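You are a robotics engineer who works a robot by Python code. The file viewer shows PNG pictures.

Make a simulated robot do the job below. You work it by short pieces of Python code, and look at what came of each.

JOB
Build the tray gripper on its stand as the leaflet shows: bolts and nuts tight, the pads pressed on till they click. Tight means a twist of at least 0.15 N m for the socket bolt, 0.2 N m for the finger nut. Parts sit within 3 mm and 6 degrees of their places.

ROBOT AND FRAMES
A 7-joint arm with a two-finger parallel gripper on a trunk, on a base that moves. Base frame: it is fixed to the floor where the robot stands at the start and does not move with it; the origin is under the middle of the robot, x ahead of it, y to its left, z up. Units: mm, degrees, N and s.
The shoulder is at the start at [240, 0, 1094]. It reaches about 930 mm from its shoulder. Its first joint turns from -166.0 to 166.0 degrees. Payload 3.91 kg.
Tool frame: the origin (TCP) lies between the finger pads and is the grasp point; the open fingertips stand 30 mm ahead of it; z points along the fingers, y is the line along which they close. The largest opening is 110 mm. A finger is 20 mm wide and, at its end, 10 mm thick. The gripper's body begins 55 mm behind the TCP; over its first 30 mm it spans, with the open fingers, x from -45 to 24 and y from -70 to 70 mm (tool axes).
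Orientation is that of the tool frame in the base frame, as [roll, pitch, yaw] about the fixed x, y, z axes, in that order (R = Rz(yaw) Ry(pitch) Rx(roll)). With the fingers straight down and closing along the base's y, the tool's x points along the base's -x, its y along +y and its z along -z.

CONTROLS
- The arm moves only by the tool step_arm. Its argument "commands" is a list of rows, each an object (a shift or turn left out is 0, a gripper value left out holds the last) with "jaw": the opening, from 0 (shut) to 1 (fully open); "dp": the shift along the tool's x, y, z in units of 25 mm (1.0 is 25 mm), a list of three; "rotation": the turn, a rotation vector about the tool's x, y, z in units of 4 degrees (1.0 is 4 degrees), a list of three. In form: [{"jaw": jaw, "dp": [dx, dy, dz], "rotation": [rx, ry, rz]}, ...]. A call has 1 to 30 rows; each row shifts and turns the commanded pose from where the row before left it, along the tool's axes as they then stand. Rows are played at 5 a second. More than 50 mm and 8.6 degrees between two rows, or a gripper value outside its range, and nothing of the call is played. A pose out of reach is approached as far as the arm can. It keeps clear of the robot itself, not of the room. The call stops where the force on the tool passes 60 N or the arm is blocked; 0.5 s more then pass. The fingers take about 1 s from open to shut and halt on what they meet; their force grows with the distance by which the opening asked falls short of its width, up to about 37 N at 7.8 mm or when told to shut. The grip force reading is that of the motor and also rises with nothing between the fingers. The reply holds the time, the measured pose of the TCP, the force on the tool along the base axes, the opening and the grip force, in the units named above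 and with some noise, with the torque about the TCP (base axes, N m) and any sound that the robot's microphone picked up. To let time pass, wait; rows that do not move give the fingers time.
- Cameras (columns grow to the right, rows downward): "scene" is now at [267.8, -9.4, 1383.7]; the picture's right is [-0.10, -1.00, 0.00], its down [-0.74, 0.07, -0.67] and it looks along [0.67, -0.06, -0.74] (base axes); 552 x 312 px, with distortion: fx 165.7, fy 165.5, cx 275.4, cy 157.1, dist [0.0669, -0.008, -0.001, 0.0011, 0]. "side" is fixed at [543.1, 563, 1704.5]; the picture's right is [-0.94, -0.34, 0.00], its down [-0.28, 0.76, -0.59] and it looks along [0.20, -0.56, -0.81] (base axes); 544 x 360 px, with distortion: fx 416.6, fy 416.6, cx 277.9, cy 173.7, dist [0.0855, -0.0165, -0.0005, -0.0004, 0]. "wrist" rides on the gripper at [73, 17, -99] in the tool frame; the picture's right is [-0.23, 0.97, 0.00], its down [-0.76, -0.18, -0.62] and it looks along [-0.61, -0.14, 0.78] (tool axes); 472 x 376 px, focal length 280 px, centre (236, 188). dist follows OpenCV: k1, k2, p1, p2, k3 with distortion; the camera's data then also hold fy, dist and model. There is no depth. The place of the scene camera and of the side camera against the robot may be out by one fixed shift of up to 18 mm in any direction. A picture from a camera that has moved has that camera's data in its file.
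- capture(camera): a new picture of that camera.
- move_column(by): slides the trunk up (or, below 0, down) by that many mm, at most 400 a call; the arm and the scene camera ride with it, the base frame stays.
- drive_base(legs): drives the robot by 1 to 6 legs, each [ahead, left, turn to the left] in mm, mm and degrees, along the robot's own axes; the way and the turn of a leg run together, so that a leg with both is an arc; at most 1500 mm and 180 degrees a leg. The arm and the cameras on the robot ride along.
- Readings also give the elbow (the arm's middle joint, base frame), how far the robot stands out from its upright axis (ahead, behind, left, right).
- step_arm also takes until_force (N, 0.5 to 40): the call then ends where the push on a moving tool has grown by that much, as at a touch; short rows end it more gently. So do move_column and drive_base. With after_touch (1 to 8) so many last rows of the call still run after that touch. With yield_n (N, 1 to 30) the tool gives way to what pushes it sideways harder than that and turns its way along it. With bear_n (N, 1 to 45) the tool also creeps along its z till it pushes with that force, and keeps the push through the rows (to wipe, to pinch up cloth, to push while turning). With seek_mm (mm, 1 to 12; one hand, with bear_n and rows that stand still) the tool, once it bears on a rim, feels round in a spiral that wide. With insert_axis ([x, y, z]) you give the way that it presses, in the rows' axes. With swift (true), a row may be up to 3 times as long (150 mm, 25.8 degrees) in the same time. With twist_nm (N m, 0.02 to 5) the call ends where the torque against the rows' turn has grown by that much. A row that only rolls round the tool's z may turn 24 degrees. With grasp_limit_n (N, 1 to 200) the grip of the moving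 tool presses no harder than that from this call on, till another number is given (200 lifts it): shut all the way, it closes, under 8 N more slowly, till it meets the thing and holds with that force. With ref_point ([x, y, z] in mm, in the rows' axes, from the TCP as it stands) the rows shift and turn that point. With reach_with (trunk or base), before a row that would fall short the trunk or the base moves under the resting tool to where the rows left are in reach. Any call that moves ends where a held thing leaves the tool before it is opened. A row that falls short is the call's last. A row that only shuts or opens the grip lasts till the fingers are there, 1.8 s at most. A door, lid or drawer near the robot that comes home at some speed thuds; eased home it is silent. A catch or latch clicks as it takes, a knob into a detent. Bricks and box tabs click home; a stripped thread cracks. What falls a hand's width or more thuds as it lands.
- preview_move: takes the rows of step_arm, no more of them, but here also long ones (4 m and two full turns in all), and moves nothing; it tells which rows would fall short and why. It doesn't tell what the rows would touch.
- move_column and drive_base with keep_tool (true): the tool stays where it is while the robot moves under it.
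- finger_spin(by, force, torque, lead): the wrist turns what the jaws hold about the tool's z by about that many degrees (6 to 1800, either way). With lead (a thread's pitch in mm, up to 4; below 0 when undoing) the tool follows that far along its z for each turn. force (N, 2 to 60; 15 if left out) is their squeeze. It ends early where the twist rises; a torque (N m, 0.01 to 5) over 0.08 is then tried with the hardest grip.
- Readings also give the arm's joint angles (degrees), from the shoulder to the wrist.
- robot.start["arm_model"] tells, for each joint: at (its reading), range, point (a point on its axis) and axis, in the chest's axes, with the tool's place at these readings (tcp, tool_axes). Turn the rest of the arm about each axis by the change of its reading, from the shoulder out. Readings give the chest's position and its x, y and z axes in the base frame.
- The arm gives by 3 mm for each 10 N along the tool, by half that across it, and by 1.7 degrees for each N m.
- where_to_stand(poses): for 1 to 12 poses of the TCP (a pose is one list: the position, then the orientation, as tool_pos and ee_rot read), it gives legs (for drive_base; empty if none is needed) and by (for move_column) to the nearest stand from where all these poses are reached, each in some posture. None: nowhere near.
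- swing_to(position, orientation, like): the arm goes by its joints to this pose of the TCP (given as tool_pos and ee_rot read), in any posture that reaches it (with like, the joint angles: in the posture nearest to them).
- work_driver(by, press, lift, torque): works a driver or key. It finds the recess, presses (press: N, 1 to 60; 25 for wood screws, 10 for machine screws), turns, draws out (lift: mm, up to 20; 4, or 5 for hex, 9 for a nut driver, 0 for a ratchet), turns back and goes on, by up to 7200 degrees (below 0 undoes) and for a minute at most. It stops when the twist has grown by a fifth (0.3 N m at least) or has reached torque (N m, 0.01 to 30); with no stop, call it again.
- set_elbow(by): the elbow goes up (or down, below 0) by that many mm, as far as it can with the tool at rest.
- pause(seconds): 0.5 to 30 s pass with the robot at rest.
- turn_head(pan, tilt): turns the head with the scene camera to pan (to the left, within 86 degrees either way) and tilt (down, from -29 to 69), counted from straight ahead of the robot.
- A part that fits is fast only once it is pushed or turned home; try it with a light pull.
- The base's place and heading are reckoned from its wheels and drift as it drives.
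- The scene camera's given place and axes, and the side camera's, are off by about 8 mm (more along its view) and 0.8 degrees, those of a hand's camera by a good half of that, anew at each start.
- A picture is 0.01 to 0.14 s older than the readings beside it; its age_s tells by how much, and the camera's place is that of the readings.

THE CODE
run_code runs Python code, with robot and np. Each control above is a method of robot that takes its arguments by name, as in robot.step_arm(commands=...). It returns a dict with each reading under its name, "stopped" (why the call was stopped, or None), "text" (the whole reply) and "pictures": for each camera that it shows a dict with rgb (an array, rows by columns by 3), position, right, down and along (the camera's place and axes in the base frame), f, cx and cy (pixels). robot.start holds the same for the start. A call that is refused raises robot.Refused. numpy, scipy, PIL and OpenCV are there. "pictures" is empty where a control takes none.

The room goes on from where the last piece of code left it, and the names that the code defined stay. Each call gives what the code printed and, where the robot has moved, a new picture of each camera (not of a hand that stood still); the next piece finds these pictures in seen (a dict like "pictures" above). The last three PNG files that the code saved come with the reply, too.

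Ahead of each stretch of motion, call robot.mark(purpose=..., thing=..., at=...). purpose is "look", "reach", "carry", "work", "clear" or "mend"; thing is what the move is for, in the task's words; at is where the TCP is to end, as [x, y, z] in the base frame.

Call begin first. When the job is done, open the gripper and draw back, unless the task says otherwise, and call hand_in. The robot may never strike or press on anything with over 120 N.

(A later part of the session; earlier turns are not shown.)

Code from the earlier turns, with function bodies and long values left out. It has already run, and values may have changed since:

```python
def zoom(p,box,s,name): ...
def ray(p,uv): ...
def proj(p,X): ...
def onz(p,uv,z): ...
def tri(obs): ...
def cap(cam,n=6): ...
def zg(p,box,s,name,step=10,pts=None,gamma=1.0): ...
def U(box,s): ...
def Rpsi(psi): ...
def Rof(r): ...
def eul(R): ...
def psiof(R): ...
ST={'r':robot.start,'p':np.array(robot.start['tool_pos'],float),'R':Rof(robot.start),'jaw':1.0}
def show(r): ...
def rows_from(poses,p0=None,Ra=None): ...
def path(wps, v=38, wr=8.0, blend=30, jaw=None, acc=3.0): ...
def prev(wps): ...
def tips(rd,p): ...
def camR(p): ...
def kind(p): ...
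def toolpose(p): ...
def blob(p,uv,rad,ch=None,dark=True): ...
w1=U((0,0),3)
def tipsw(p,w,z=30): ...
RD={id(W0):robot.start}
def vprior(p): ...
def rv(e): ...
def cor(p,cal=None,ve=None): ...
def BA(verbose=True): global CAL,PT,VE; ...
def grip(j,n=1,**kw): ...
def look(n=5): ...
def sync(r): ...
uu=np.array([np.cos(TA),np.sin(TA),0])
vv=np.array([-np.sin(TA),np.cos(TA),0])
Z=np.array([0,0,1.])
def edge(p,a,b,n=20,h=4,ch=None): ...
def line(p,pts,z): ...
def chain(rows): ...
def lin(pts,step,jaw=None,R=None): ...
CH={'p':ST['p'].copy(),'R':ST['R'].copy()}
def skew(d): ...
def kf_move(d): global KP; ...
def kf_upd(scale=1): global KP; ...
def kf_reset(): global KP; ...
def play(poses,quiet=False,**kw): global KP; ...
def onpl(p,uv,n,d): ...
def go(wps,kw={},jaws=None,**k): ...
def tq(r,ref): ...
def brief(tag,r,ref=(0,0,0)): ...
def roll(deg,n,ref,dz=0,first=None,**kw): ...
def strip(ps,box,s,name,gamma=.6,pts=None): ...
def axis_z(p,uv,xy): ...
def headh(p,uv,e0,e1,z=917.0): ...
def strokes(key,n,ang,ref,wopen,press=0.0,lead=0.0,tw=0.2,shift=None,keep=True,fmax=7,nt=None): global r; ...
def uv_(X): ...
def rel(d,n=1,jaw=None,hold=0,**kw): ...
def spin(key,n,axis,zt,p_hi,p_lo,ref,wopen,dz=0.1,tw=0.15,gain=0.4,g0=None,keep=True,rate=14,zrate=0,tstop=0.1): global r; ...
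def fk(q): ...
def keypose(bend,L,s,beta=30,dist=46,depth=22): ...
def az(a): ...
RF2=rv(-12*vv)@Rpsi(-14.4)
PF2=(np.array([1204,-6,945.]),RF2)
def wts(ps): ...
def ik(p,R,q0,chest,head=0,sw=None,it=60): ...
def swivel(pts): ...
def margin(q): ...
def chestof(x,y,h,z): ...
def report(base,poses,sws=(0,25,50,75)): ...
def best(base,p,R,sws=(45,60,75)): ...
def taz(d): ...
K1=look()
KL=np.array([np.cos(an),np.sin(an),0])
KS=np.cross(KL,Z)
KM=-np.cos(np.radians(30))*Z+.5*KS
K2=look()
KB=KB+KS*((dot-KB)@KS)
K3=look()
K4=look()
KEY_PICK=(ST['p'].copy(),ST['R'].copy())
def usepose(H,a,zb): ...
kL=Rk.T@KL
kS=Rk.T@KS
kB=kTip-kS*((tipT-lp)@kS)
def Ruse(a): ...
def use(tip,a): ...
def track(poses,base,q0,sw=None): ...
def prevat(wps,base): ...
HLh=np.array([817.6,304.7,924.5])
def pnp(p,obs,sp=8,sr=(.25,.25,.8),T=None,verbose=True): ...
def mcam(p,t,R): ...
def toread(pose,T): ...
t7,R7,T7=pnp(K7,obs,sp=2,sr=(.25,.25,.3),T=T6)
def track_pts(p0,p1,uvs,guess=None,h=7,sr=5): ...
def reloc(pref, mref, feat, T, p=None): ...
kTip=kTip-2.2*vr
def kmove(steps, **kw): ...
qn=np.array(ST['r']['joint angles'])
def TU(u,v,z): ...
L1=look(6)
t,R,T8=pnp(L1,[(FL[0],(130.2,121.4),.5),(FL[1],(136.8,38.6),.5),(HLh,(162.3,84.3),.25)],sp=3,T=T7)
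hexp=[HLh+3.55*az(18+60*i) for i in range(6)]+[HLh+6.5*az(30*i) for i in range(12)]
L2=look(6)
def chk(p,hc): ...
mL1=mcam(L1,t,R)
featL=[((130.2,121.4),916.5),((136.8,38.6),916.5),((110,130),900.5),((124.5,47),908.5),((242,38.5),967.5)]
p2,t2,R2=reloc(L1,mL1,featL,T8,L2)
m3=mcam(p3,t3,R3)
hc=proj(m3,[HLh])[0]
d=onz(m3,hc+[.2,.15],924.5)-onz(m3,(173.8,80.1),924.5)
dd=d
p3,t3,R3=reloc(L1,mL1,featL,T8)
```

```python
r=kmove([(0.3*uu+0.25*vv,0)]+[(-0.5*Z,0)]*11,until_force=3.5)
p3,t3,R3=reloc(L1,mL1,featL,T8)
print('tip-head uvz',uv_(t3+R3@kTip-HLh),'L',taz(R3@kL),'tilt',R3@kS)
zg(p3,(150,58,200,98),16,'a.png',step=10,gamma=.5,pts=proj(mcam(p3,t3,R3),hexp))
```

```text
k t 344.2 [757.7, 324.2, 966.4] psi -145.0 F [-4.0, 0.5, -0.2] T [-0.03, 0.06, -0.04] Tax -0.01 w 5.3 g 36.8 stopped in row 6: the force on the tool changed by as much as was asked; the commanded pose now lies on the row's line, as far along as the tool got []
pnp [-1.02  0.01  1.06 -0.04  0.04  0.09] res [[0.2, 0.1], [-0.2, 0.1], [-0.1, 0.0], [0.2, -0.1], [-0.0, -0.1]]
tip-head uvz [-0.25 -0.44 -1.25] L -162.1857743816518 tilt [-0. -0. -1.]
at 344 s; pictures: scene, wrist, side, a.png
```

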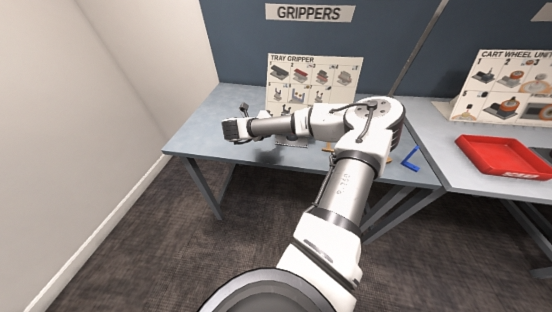

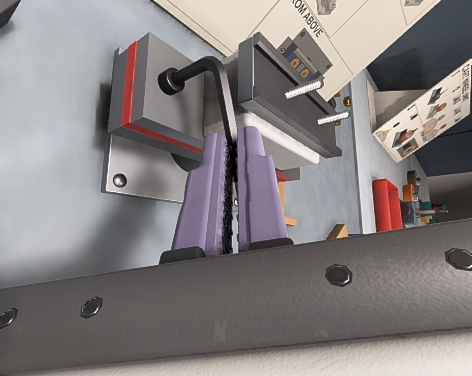

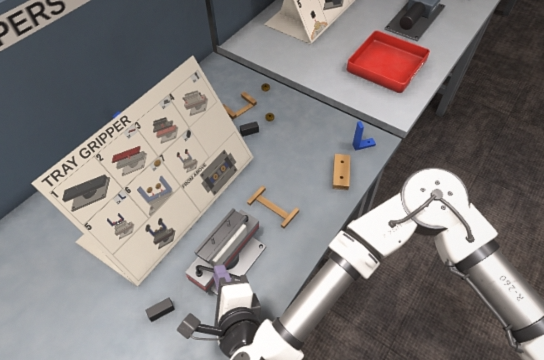

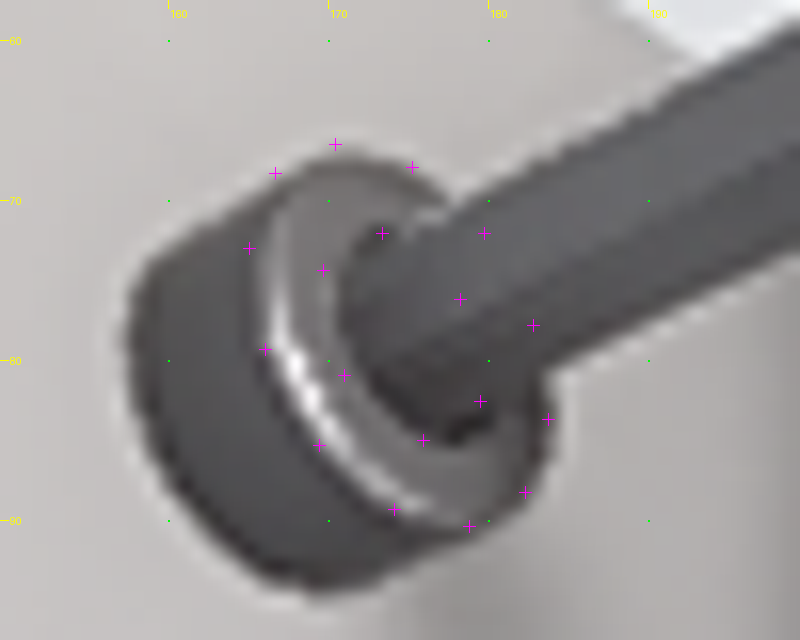

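```python
r=kmove([(np.array([-.45,.05,-.4]),0)]+[(-0.5*Z,0)]*7,until_force=5)
p3,t3,R3=reloc(L1,mL1,featL,T8)
print('tip-head uvz',uv_(t3+R3@kTip-HLh),'L',taz(R3@kL),'tilt',R3@kS)
zg(p3,(150,58,200,98),16,'a.png',step=10,gamma=.5,pts=proj(mcam(p3,t3,R3),hexp))
```

```text
k t 346.1 [757.1, 322.9, 965.1] psi -144.9 F [-1.5, -0.9, 2.1] T [-0.04, -0.01, -0.1] Tax -0.02 w 5.3 g 37.2  []
pnp [-0.19  0.71  0.48  0.01  0.05  0.15] res [[0.1, 0.0], [-0.2, 0.0], [0.1, -0.0], [-0.0, -0.0], [0.1, -0.0]]
tip-head uvz [-0.26 -0.47 -4.03] L -162.09921085861416 tilt [ 0.   -0.01 -1.  ]
at 346 s; pictures: scene, wrist, side, a.png
```

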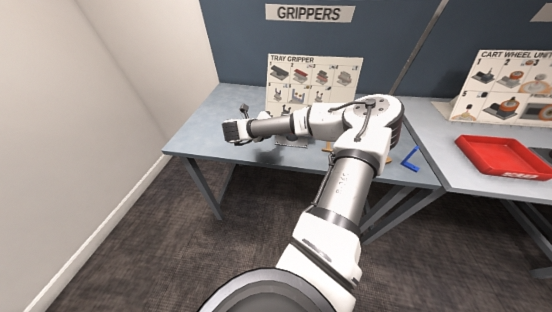

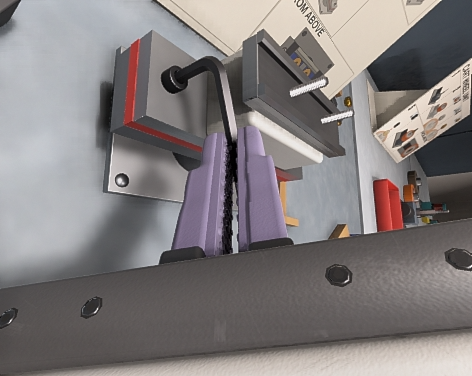

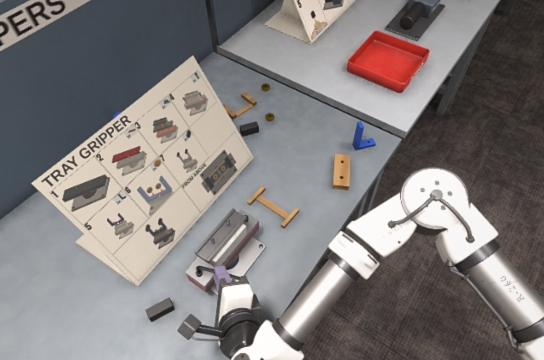

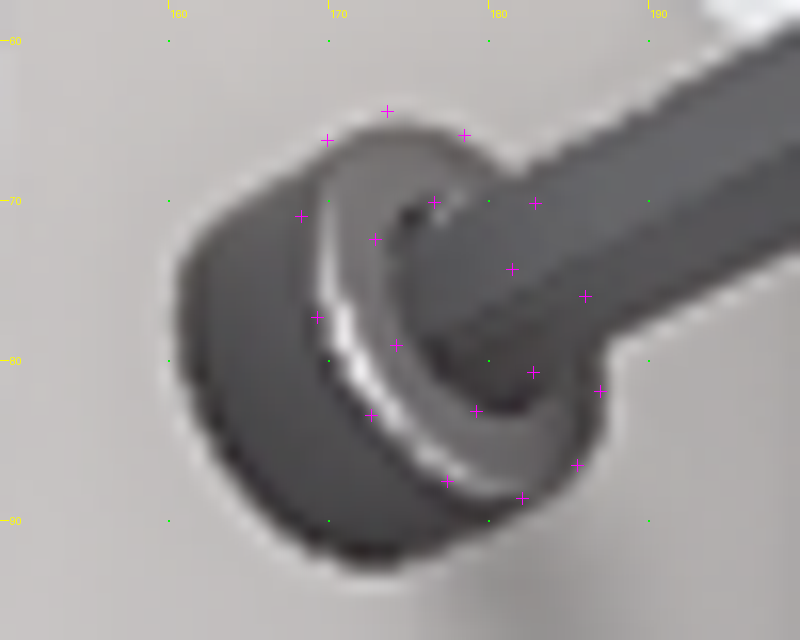

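```python
robot.mark(purpose='work',thing='tighten the left socket bolt with the hex key',at=use(HLh-4*Z,186)[0].round().tolist())
tot=0
for n in (8,3,2,2,2):
    r=kmove([(0*Z,-1.0)]*n);tot+=n
    print(tot,r['joint angles'])
    if tq(r,kTip)>0.3 or r['stopped'] or np.linalg.norm(r['contact_force'])>12: break
p4=look(5)
zg(p4,(140,40,260,150),7,'a.png',step=10,gamma=.5)
```

```text
k t 347.9 [759.9, 331.4, 964.5] psi -152.6 F [-0.2, -3.0, 0.5] T [-0.06, 0.09, -0.02] Tax 0.16 w 5.3 g 36.8  []
8 [37.5, 106.9, -110.5, 106.8, -133.9, 104.1, 52.8]
k t 348.8 [761.2, 335.3, 965.2] psi -155.7 F [-0.1, -3.7, 3.0] T [-0.01, 0.08, 0.17] Tax 0.39 w 5.4 g 36.6  []
11 [35.5, 106.1, -110.5, 104.2, -132.4, 106.7, 53.4]
at 349 s; pictures: scene, wrist, side, a.png
```

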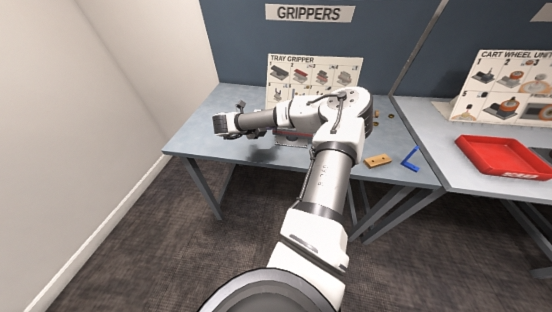

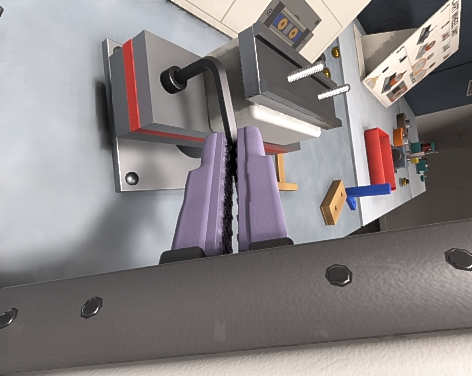

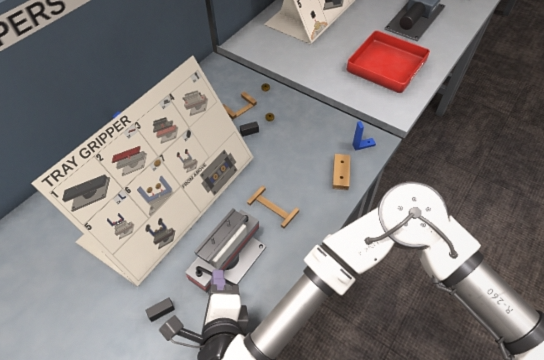

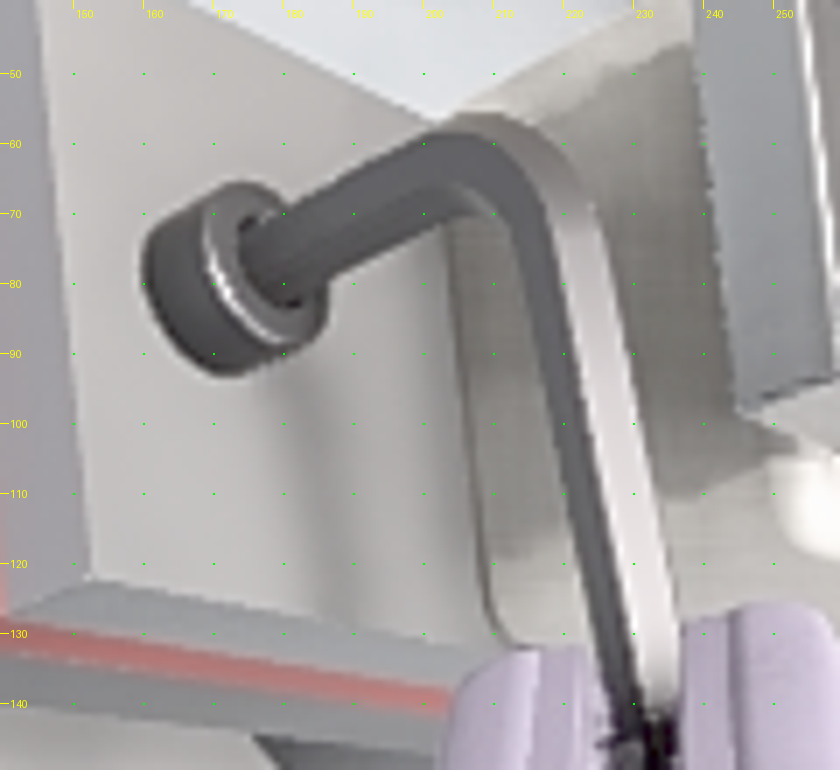

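```python
robot.mark(purpose='clear',thing='hex key out of the left socket bolt',at=(ST['p']+10*Z).round().tolist())
r=kmove([(0*Z,1.2),(0*Z,1.2),(1*Z,0),(2*Z,0),(3*Z,0),(4*Z,0)])
kf_reset()
L5=look(6)
zg(L5,(140,0,380,180),4,'a.png',step=10,gamma=.6)
print(KEY_PICK,KM,KB,KL,KS)
for n,p in (('K2',K2),('K3',K3),('K4',K4)): print(n,cor(p)['tcp'],eul(cor(p)['tR']),RD[id(p)]['joint angles'],RD[id(p)]['robot x, y, heading'],RD[id(p)]['chest position'])
strip([K1,K2,K3,K4],(0,0,472,376),1,'b.png',gamma=.8)
```

```text
k t 350.6 [759.6, 335.2, 974.4] psi -153.4 F [0.4, -1.1, -0.2] T [0.0, 0.05, 0.02] Tax 0.08 w 5.3 g 37.2  []
(array([ 981.54, -247.46,  884.25]), array([[ 0.62,  0.77, -0.11],
       [ 0.6 , -0.39,  0.7 ],
       [ 0.5 , -0.5 , -0.71]])) [-0.45  0.22 -0.87] [ 998.84 -188.22  864.  ] [-0.45 -0.9   0.  ] [-0.9   0.45  0.  ]
K2 [ 991.02 -255.44  898.72] [-144.7274393140336, -29.70717015510385, 44.0641942943696] [58.7, 82.7, -83.3, 46.6, -57.2, 104.7, -60.4] [214.7, -0.3, 0.1] [353.1, 0.1, 1092.9]
K3 [ 981.55 -247.44  884.35] [-144.76191237497451, -29.839740997527166, 44.03964430139093] [61.4, 81.0, -83.8, 52.0, -57.7, 102.5, -58.9] [214.7, -0.4, 0.1] [353.0, 0.1, 1092.9]
K4 [ 981.54 -247.46  884.25] [-144.76355461166963, -29.775580215508846, 44.041810398529506] [61.5, 81.0, -83.8, 52.0, -57.7, 102.5, -58.8] [214.7, -0.4, 0.1] [353.1, -0.0, 1092.9]
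at 351 s; pictures: scene, wrist, side, a.png, b.png
```

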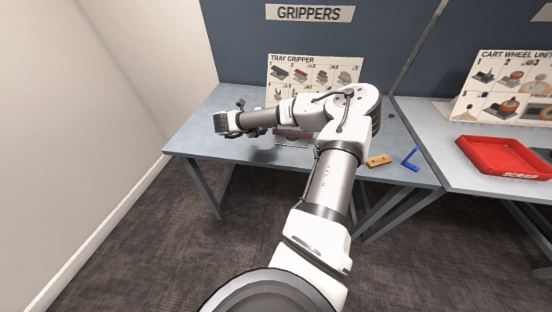

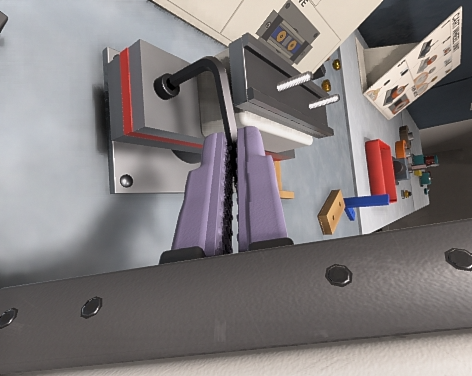

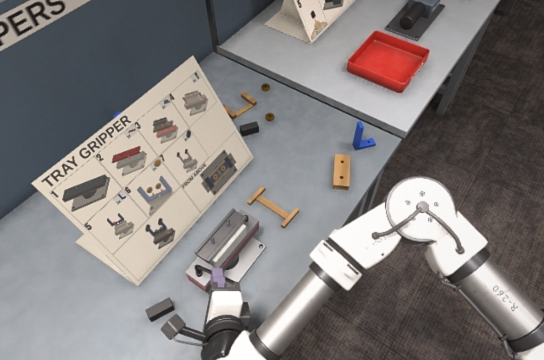

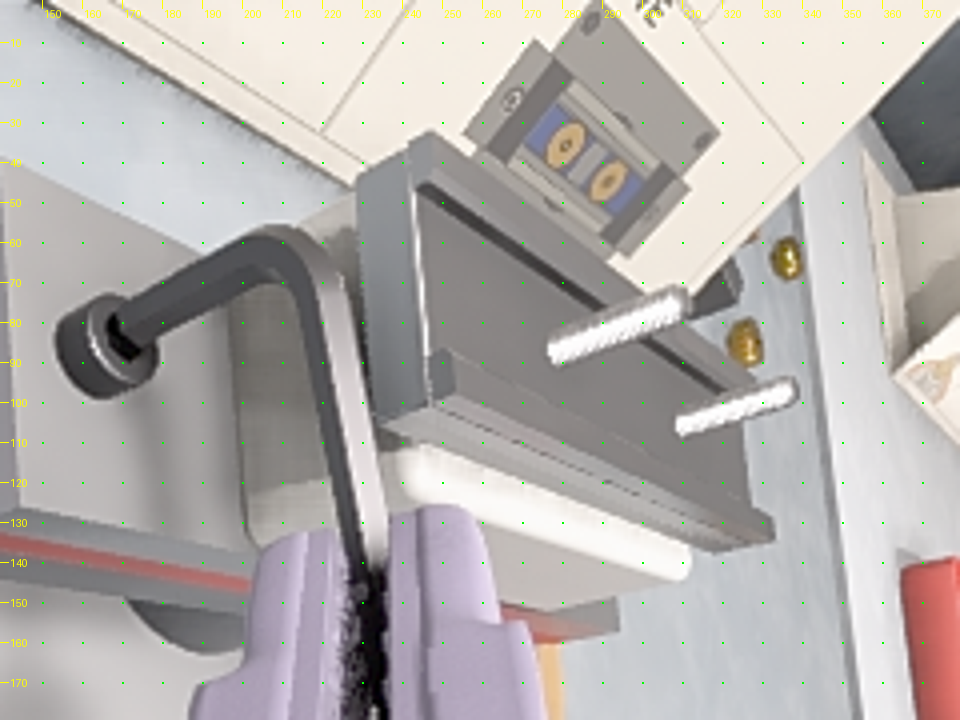

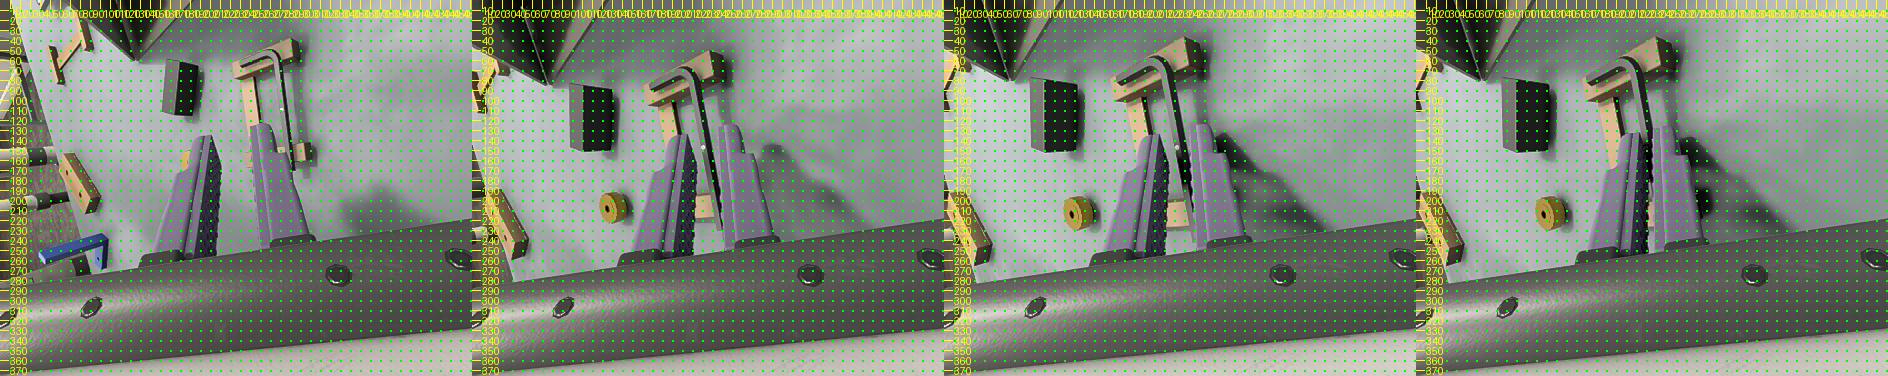

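```python
HB=np.array([[x,y,z] for x in(-45,24) for y in(-70,70) for z in(-55,-110)]+[[100,40,-99],[100,-10,-99],[0,0,32]],float)
def sweep(ps,extra=(),T=None,every=1):
    for p,R,*_ in ps[::every]:
        if T is not None: p,R=T[0]@p+T[1],T[0]@R
        B=np.array([uv_(p+R@h) for h in HB])
        print(uv_(p).round(0),'hand u',B[:,0].min().round(0),B[:,0].max().round(0),'v',B[:,1].min().round(0),B[:,1].max().round(0),'zmin',B[:,2].min().round(0),[uv_(p+R@e).round(0).tolist() for e in extra])
RK=KEY_PICK[1]
w0=toread(use(TU(676,503,950),196),T7)
ride=prevat([(TU(950,-30,1000),RK)],(235,0,0))[0]
W=[w0,ride]
ST['p']=CH['p'].copy();ST['R']=CH['R'].copy()
ps=path(W,v=30,wr=7.5,blend=15);sweep(ps,[kTip,kB],every=2);prev(W)
prev(W+prevat([KEY_PICK],(235,0,0)))
print(RF2,PF2)
```

```text
[645. 512. 979.] hand u 529.0 667.0 v 481.0 640.0 zmin 928.0 [[709.0, 506.0, 936.0], [710.0, 505.0, 967.0]]
[612. 502. 995.] hand u 488.0 635.0 v 461.0 626.0 zmin 948.0 [[674.0, 504.0, 949.0], [676.0, 502.0, 980.0]]
[605. 470. 995.] hand u 474.0 628.0 v 413.0 582.0 zmin 967.0 [[658.0, 487.0, 942.0], [666.0, 481.0, 971.0]]
[599. 439. 996.] hand u 468.0 619.0 v 367.0 534.0 zmin 971.0 [[640.0, 470.0, 939.0], [654.0, 460.0, 965.0]]
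[593. 407. 997.] hand u 468.0 629.0 v 321.0 485.0 zmin 969.0 [[620.0, 451.0, 939.0], [639.0, 440.0, 962.0]]
[587. 375. 998.] hand u 474.0 639.0 v 273.0 435.0 zmin 968.0 [[599.0, 430.0, 945.0], [622.0, 418.0, 961.0]]
[581. 344. 998.] hand u 486.0 652.0 v 230.0 385.0 zmin 970.0 [[578.0, 406.0, 954.0], [605.0, 395.0, 965.0]]
[575. 312. 999.] hand u 497.0 665.0 v 193.0 338.0 zmin 973.0 [[557.0, 380.0, 966.0], [587.0, 371.0, 971.0]]
[ 570.  286. 1000.] hand u 504.0 674.0 v 168.0 306.0 zmin 976.0 [[542.0, 354.0, 979.0], [573.0, 348.0, 978.0]]
every row is in reach
every row is in reach
[[-0.95  0.25  0.2 ]
 [ 0.24  0.97 -0.05]
 [-0.21  0.   -0.98]] (array([1204.,   -6.,  945.]), array([[-0.95,  0.25,  0.2 ],
       [ 0.24,  0.97, -0.05],
       [-0.21,  0.  , -0.98]]))
at 351 s; pictures: scene, wrist, side
```

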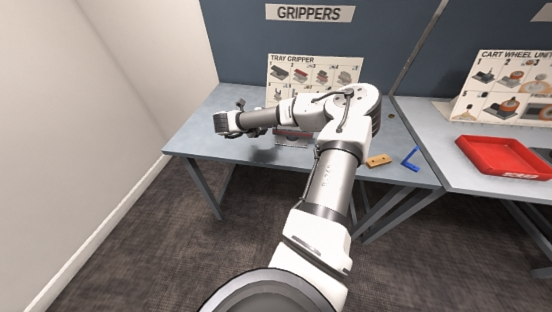

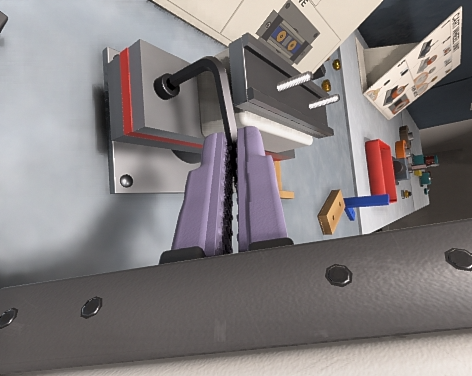

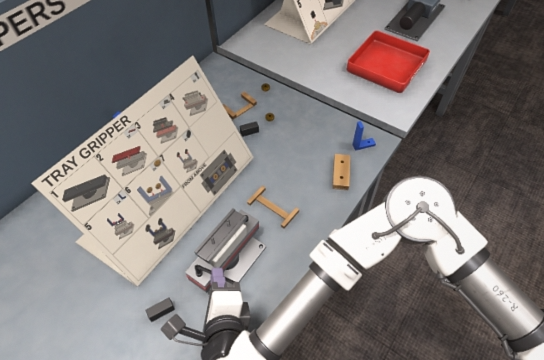

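```python
pts=fk(qn)[2];print(np.linalg.norm(pts[3]-pts[1]),np.linalg.norm(pts[5]-pts[3]),np.linalg.norm(fk(qn)[0]-pts[5]),pts[1])
qK=np.array(RD[id(K4)]['joint angles'])
F1T=np.array([610.1,-186,937.2])
tg={'key':KEY_PICK,'f2':PF2,'f2up':(PF2[0]+[-20,0,60],RF2),'standL':(TU(717,484,1062),Rpsi(-14.4)),'standR':(TU(717,364,1062),Rpsi(-14.4)),'f1':(F1T+8*Z,Rpsi(-50)),'nut1':(np.array([864,-205,882.]),Rpsi(-104)),'nutL':(TU(717,448,1010),Rpsi(-104)),'pad2':(np.array([877,380,885.]),Rpsi(-104)),'pad1':(np.array([898,-138,885.]),Rpsi(-60))}
for b in [(200,0,0,1160),(235,0,0,1160),(235,40,0,1160),(180,40,0,1160)]:
    print(b)
    for k,(p,R) in tg.items():
        o=[]
        for sw in (20,45,70):
            q,e,pts=ik(p,R,qK,chestof(*b),b[2],sw);o.append((q.round(0).astype(int).tolist(),round(e)))
        print('  ',k,o)
```

```text
361.70051255384163 361.73602745892623 204.99999971396085 [100.   0.   0.]
(200, 0, 0, 1160)
   key [([42, 99, -160, 41, 12, 90, -90], 0), ([49, 94, -136, 41, -11, 90, -81], 0), ([54, 87, -112, 41, -34, 93, -73], 0)]
   f2 [([2, 95, -161, 13, -23, 71, -162], 0), ([4, 93, -136, 12, -48, 73, -160], 0), ([5, 91, -111, 12, -74, 75, -159], 1)]
   f2up [([6, 111, -159, 37, -25, 65, -157], 0), ([13, 107, -133, 37, -52, 70, -151], 0), ([17, 100, -108, 37, -76, 77, -147], 0)]
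   standL [([-4, 150, -138, 107, -25, 53, -108], 0), ([13, 133, -109, 107, -50, 65, -89], 0), ([18, 114, -91, 107, -68, 82, -78], 0)]
   standR [([25, 158, -120, 124, -26, 48, -115], 0), ([38, 137, -97, 124, -51, 62, -94], 0), ([39, 115, -85, 124, -67, 80, -82], 0)]
   f1 [([96, 154, -129, 150, -59, 23, -121], 0), ([115, 132, -107, 150, -78, 46, -106], 0), ([121, 109, -98, 150, -87, 70, -102], 0)]
   nut1 [([48, 132, -153, 109, -39, 32, -71], 0), ([67, 119, -127, 109, -68, 49, -52], 0), ([77, 101, -109, 109, -85, 69, -47], 0)]
   nutL [([-2, 148, -140, 114, -29, 44, -17], 0), ([17, 131, -112, 114, -55, 58, 3], 0), ([23, 111, -95, 114, -73, 77, 13], 0)]
   pad2 [([-25, 122, -156, 84, -29, 45, -16], 0), ([-10, 112, -131, 84, -58, 56, -1], 0), ([-2, 98, -110, 84, -79, 72, 6], 0)]
   pad1 [([38, 131, -153, 107, -38, 33, -107], 0), ([57, 119, -127, 107, -67, 50, -88], 0), ([67, 101, -109, 107, -85, 69, -83], 0)]
(235, 0, 0, 1160)
   key [([46, 105, -160, 55, 11, 84, -93], 0), ([56, 99, -135, 55, -12, 84, -81], 0), ([62, 89, -113, 55, -35, 88, -71], 0)]
   f2 [([8, 111, -159, 47, -27, 56, -154], 0), ([17, 105, -133, 47, -55, 62, -145], 0), ([22, 97, -109, 47, -80, 72, -141], 0)]
   f2up [([10, 120, -157, 55, -27, 57, -153], 0), ([20, 113, -130, 55, -55, 65, -143], 0), ([26, 103, -106, 55, -78, 75, -138], 0)]
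   standL [([-2, 153, -134, 112, -25, 51, -104], 0), ([15, 134, -106, 112, -50, 64, -84], 0), ([18, 114, -90, 112, -67, 82, -73], 0)]
   standR [([32, 159, -111, 129, -27, 46, -111], 0), ([41, 137, -93, 129, -51, 61, -89], 0), ([40, 115, -82, 129, -66, 80, -77], 0)]
   f1 [([105, 155, -126, 154, -64, 22, -123], 0), ([124, 133, -106, 154, -81, 46, -110], 0), ([129, 109, -97, 154, -88, 70, -107], 0)]
   nut1 [([51, 134, -152, 115, -43, 30, -68], 0), ([71, 120, -126, 115, -71, 47, -50], 0), ([82, 101, -109, 115, -87, 68, -45], 0)]
   nutL [([-1, 151, -136, 120, -30, 42, -12], 0), ([18, 132, -109, 120, -56, 57, 8], 0), ([23, 111, -94, 120, -73, 77, 18], 0)]
   pad2 [([-26, 125, -156, 90, -31, 42, -11], 0), ([-10, 114, -130, 90, -60, 54, 5], 0), ([-1, 99, -109, 90, -81, 71, 12], 0)]
   pad1 [([42, 134, -152, 114, -42, 30, -103], 0), ([61, 120, -126, 114, -70, 48, -85], 0), ([72, 102, -109, 114, -87, 68, -80], 0)]
(235, 40, 0, 1160)
   key [([46, 100, -160, 43, 10, 91, -93], 0), ([54, 95, -136, 43, -13, 91, -84], 0), ([59, 87, -112, 43, -36, 95, -76], 0)]
   f2 [([11, 110, -159, 46, -27, 56, -158], 0), ([20, 105, -133, 46, -54, 62, -149], 0), ([25, 97, -109, 46, -79, 71, -145], 0)]
   f2up [([13, 120, -157, 55, -27, 57, -156], 0), ([24, 113, -130, 55, -54, 64, -146], 0), ([29, 103, -106, 55, -78, 75, -141], 0)]
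   standL [([7, 155, -129, 117, -26, 50, -107], 0), ([23, 135, -102, 117, -50, 63, -87], 0), ([25, 114, -88, 117, -67, 81, -75], 0)]
   standR [([45, 160, -105, 132, -27, 46, -116], 0), ([50, 138, -90, 132, -51, 60, -94], 0), ([48, 115, -81, 132, -66, 80, -81], 0)]
   f1 [([106, 153, -130, 148, -57, 24, -135], 0), ([125, 132, -108, 148, -77, 46, -119], 0), ([131, 109, -98, 148, -86, 70, -115], 0)]
   nut1 [([55, 133, -153, 111, -40, 31, -75], 0), ([74, 119, -127, 111, -69, 48, -57], 0), ([84, 101, -109, 111, -86, 68, -52], 0)]
   nutL [([8, 152, -133, 124, -31, 41, -15], 0), ([26, 133, -106, 124, -57, 56, 6], 0), ([30, 111, -92, 124, -73, 76, 16], 0)]
   pad2 [([-21, 127, -155, 97, -33, 38, -12], 0), ([-4, 116, -129, 97, -62, 52, 6], 0), ([5, 100, -109, 97, -82, 70, 12], 0)]
   pad1 [([45, 133, -152, 111, -40, 32, -110], 0), ([65, 119, -127, 111, -69, 49, -92], 0), ([75, 101, -109, 111, -86, 69, -86], 0)]
(180, 40, 0, 1160)
   key [([43, 80, -47, 10, -101, 109, -80], 48), ([57, 73, -70, 34, -74, 108, -67], 59), ([38, 87, 548, 8, -696, 104, -89], 36)]
   f2 [([0, 92, -452, -8, 270, 75, -172], 49), ([4, 85, 33, 9, -214, 82, -168], 44), ([6, 88, 7, 9, -187, 80, -169], 71)]
   f2up [([-15, 100, 835, 28, -1017, 75, -185], 75), ([1, 90, 31, 8, -213, 85, -171], 19), ([0, 92, 78, 8, -259, 83, -174], 24)]
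   standL [([2, 151, -137, 108, -25, 52, -113], 0), ([20, 134, -108, 108, -50, 65, -94], 0), ([24, 114, -91, 108, -68, 82, -83], 0)]
   standR [([31, 157, -121, 123, -26, 48, -122], 0), ([45, 137, -98, 123, -51, 62, -101], 0), ([45, 115, -85, 123, -67, 81, -89], 0)]
   f1 [([93, 152, -134, 143, -52, 26, -132], 0), ([113, 131, -110, 143, -75, 47, -114], 0), ([120, 108, -98, 143, -85, 70, -109], 0)]
   nut1 [([49, 129, -154, 101, -35, 36, -78], 0), ([66, 117, -128, 101, -64, 51, -60], 0), ([76, 100, -109, 101, -83, 69, -54], 0)]
   nutL [([4, 149, -140, 115, -29, 44, -22], 0), ([23, 131, -111, 115, -56, 58, -2], 0), ([29, 111, -95, 115, -73, 77, 7], 0)]
   pad2 [([-20, 123, -156, 86, -30, 44, -20], 0), ([-5, 113, -130, 86, -58, 55, -4], 0), ([4, 98, -110, 86, -80, 71, 3], 0)]
   pad1 [([40, 129, -154, 100, -34, 37, -114], 0), ([58, 117, -128, 100, -64, 51, -96], 0), ([67, 100, -109, 100, -83, 70, -90], 0)]
at 351 s; pictures: none, as the robot has not moved
```

```python
B2=(290,40,0)
ride=prevat([(TU(1012,-20,985),RK)],B2)[0]
W=[w0,ride]
ST['p']=CH['p'].copy();ST['R']=CH['R'].copy()
ps=path(W,v=30,wr=7.5,blend=15);sweep(ps,[kTip,kB],every=3)
robot.mark(purpose='carry',thing='hex key back to its rest',at=KEY_PICK[0].round().tolist())
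r=go(W,v=30,wr=7.5,blend=15)
def drive_to(b,**kw):
    x,y,h=ST['r']['robot x, y, heading'];d=rv([0,0,-h])@np.array([b[0]-x,b[1]-y,0])
    r=robot.drive_base(legs=[[float(d[0]),float(d[1]),float(b[2]-h) if abs(b[2]-h)>1.5 else 0.0]],**kw);sync(r);kf_reset();show(r);print(r['robot x, y, heading']);return r
if not r['stopped']:
    r=drive_to(B2)
    K5=look(6);zg(K5,None,3,'a.png',step=20,gamma=.7,pts=proj(cor(K5),[PT[k] for k in ('nut1','nut2','pad1','leaf_BR','wood_c1','wood_c2','fing_top')]))
```

```text
[645. 512. 979.] hand u 529.0 667.0 v 481.0 640.0 zmin 928.0 [[709.0, 506.0, 936.0], [710.0, 505.0, 967.0]]
[610. 482. 994.] hand u 482.0 634.0 v 433.0 600.0 zmin 956.0 [[668.0, 492.0, 944.0], [673.0, 487.0, 974.0]]
[605. 426. 992.] hand u 474.0 625.0 v 354.0 521.0 zmin 967.0 [[646.0, 457.0, 934.0], [660.0, 447.0, 960.0]]
[600. 369. 990.] hand u 480.0 644.0 v 275.0 438.0 zmin 961.0 [[619.0, 419.0, 934.0], [641.0, 407.0, 953.0]]
[595. 313. 988.] hand u 500.0 666.0 v 199.0 355.0 zmin 959.0 [[591.0, 376.0, 943.0], [619.0, 365.0, 954.0]]
[590. 257. 986.] hand u 518.0 688.0 v 138.0 276.0 zmin 961.0 [[566.0, 325.0, 960.0], [596.0, 318.0, 961.0]]
t 354.7 pos [628.0, 81.4, 987.5] rot [-144.9, -29.9, 44.7] psi -135.3 F [0.1, -0.5, -0.5] T [0.03, 0.01, 0.02] w 5.3 g 36.4 stopped None
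  j [75.1, 89.2, -82.8, 63.0, -49.9, 109.2, -56.0] elbow [308.1, 45.4, 1095.7] chest [78.6, 384.3, 1095.4]
  > joints allow a turn about the tool's z of: [260.0, -120.0]
  pose [627.81  81.24 987.55] err [-0.81 -3.11  2.55] [-0.01 -0.1  -0.05] vs chain [-0.81 -3.11  2.55] [-0.01 -0.1  -0.05]
t 358.0 pos [976.3, -266.7, 985.5] rot [-145.0, -29.8, 44.8] psi -135.2 F [-0.6, 0.5, -0.4] T [0.03, -0.01, -0.02] w 5.3 g 36.8 stopped None
  j [75.1, 89.2, -82.8, 63.1, -50.0, 109.2, -56.0] elbow [654.6, -302.1, 1096.2] chest [425.9, 32.9, 1097.3]
[284.2, 33.5, 0.7]
at 358 s; pictures: scene, wrist, side, a.png
```

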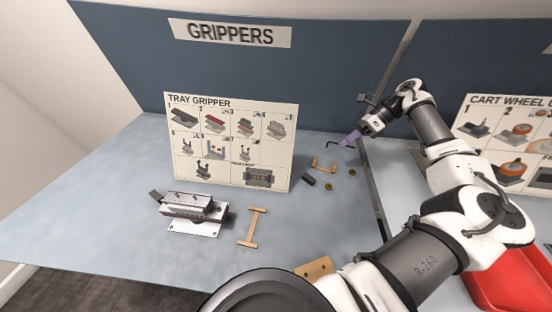

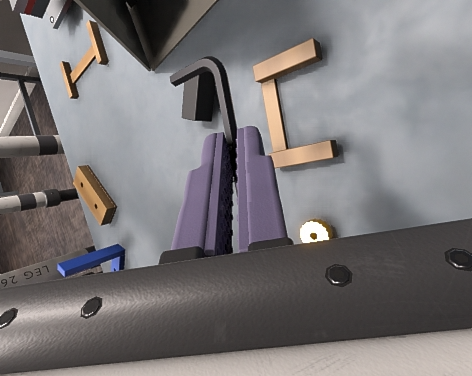

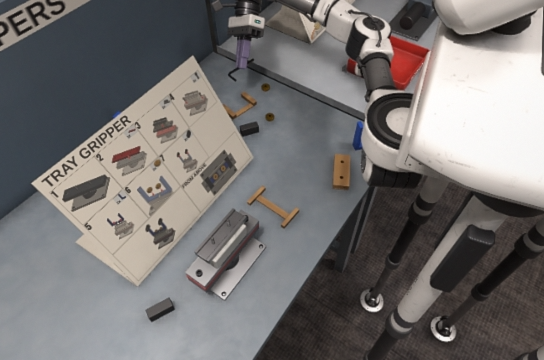

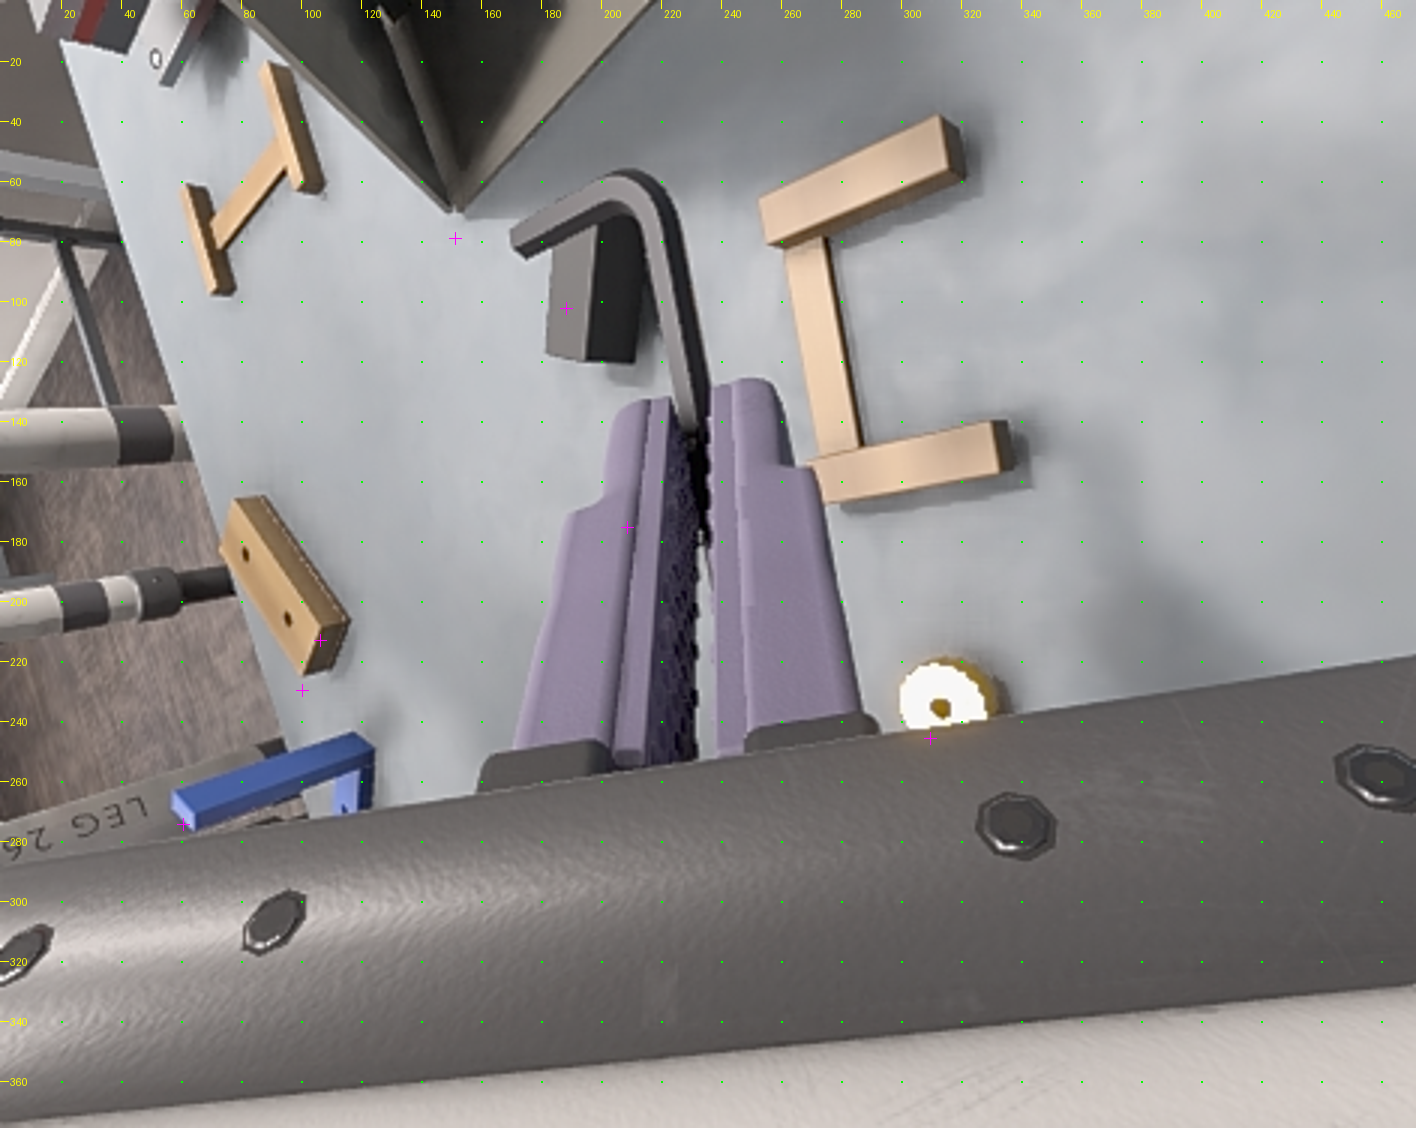

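```python
zg(K1,(130,20,330,190),5,'a.png',step=10,gamma=.7)
zg(K3,(40,20,280,240),4,'b.png',step=10,gamma=.7)
t,R,T9=pnp(K5,[(PT['nut2'],(313,235),1),(PT['wood_c1'],(100.3,224),1),(PT['wood_c2'],(107,208),1),(PT['leaf_BR'],(150,70),1),(PT['fing_top'],(61,269),1)],sp=15)
m5=mcam(K5,t,R)
rc=[w1(941,115),w1(950,160),w1(759,200),w1(768,246),w1(993,422),w1(998,471)]
RC=np.array([onz(m5,q,861) for q in rc]);print(RC)
for p in (K1,K3): print(proj(cor(p),RC))
```

```text
pnp [-8.07 -6.44 -0.37 -0.14  0.07 -0.22] res [[-0.2, -0.2], [0.3, 0.7], [-0.7, -0.4], [1.1, 0.3], [-0.3, -0.2]]
[[1010.54 -191.55  861.  ]
 [1005.87 -201.78  861.  ]
 [ 960.84 -167.12  861.  ]
 [ 955.12 -179.18  861.  ]
 [ 976.48 -260.68  861.  ]
 [ 970.25 -271.48  861.  ]]
[[290.8   41.9 ]
 [293.17  57.43]
 [232.16  66.52]
 [234.64  82.32]
 [303.84 146.46]
 [304.86 162.82]]
[[241.3   45.48]
 [246.34  69.1 ]
 [167.5   86.03]
 [172.22 108.31]
 [271.26 205.44]
 [274.49 230.48]]
at 358 s; pictures: a.png, b.png
```

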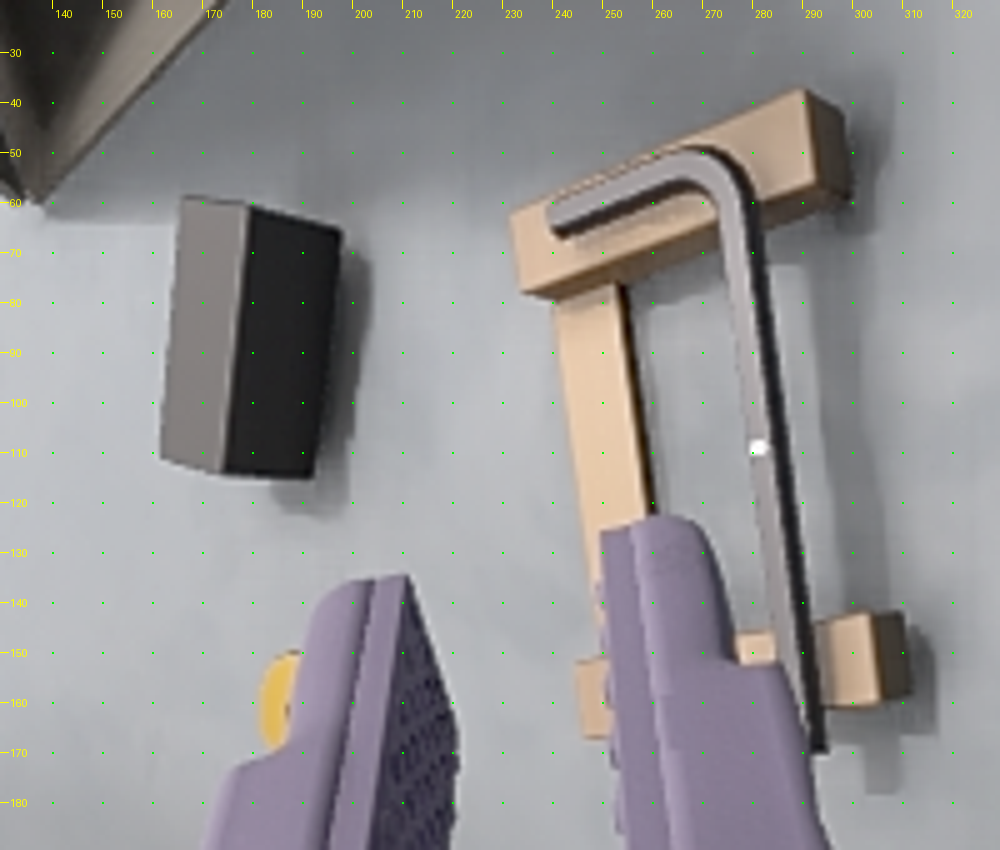

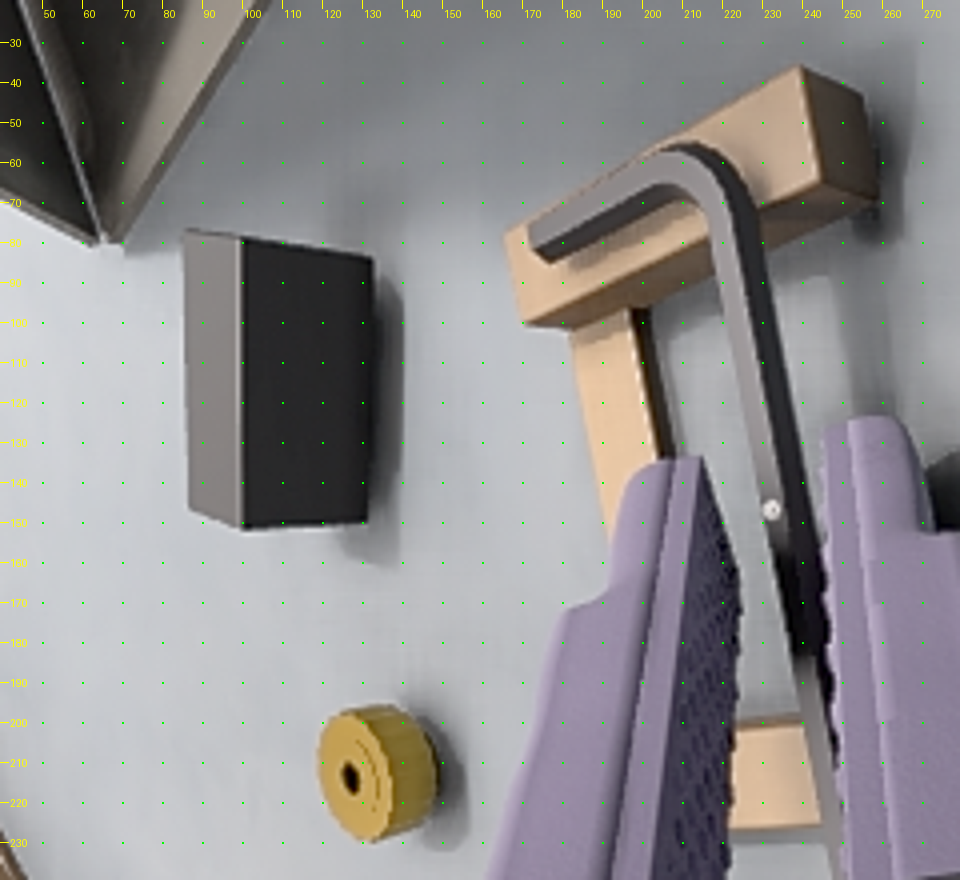

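```python
a1=U((130,20),5);a3=U((40,20),4)
c1=[a1(805,89),a1(815,172),a1(510,214),a1(521,292)];c3=[a3(801,65),a3(821,180),a3(504,235),a3(524,323)]
RCk=[]
for x,y in zip(c1,c3):
    X,e=tri([(cor(K1),x),(cor(K3),y)]);print(X,e);RCk.append(onz(cor(K3),y,861.3))
RCk+=[onz(cor(K1),a1(868,613),861.3),onz(cor(K1),a1(878,705),861.3)]
t,R,TK=pnp(K5,[(x,u,.5) for x,u in zip(RCk,rc)],sp=15)
# pad1 top corners
pc1=[a1(182,197),a1(249,205),a1(223,473),a1(160,457)];pc3=[a3(185,229),a3(243,235),a3(243,529),a3(189,508)]
for x,y in zip(pc1,pc3): print('pad',tri([(cor(K1),x),(cor(K3),y)]),onz(cor(K3),y,872),onz(cor(K1),x,872))
P0=toread(KEY_PICK,TK);print(P0[0],eul(P0[1]))
W=[(P0[0]+35*Z-4*vv,P0[1]),(P0[0]+9*Z,P0[1])]
robot.mark(purpose='carry',thing='hex key onto its rest',at=P0[0].round().tolist())
r=go(W,v=22,blend=15)
K6=look(6);c=cor(K6);m=mcam(K6,TK[0]@c['tcp']+TK[1],TK[0]@c['tR'])
zg(K6,(40,20,280,240),4,'a.png',step=10,gamma=.7,pts=proj(m,RCk))
```

```text
[1013.26 -190.41  864.34] [0.5, 0.5]
[1006.9  -199.83  861.66] [0.2, 0.2]
[ 963.23 -164.36  862.24] [0.5, 0.5]
[ 956.56 -174.85  860.51] [0.5, 0.5]
pnp [-6.58 -4.66  1.53  0.16 -0.05 -0.65] res [[-0.3, -0.6], [-0.5, 2.3], [-0.1, -0.4], [0.2, -0.8], [-0.2, -0.3], [1.0, 1.4]]
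pad (array([ 912.61, -112.98,  873.09]), [0.8, 0.8]) [ 911.58 -110.55  872.  ] [ 911.35 -112.54  872.  ]
pad (array([ 924.89, -127.01,  872.71]), [0.7, 0.7]) [ 924.42 -125.34  872.  ] [ 923.98 -126.96  872.  ]
pad (array([ 888.55, -159.97,  873.73]), [0.5, 0.5]) [ 885.93 -157.47  872.  ] [ 886.92 -159.17  872.  ]
pad (array([ 875.66, -145.35,  873.55]), [0.7, 0.7]) [ 873.17 -142.61  872.  ] [ 874.   -144.78  872.  ]
[ 987.76 -242.95  882.64] [-144.85790373721528, -29.62850925759513, 44.74247196649415]
t 359.9 pos [986.7, -243.3, 892.4] rot [-145.0, -29.8, 44.8] psi -135.2 F [-0.8, 0.9, -0.5] T [0.0, -0.02, -0.01] w 5.3 g 36.8 stopped None
  j [74.4, 84.6, -90.8, 65.5, -51.6, 100.2, -59.8] elbow [659.5, -298.6, 1059.2] chest [426.2, 34.3, 1094.7]
  > joints allow a turn about the tool's z of: [260.0, -120.0]
  pose [ 987.06 -242.87  892.8 ] err [-0.7   0.08  1.16] [ 0.06 -0.09  0.04] vs chain [-0.7   0.08  1.16] [ 0.06 -0.09  0.04]
at 360 s; pictures: scene, wrist, side, a.png
```

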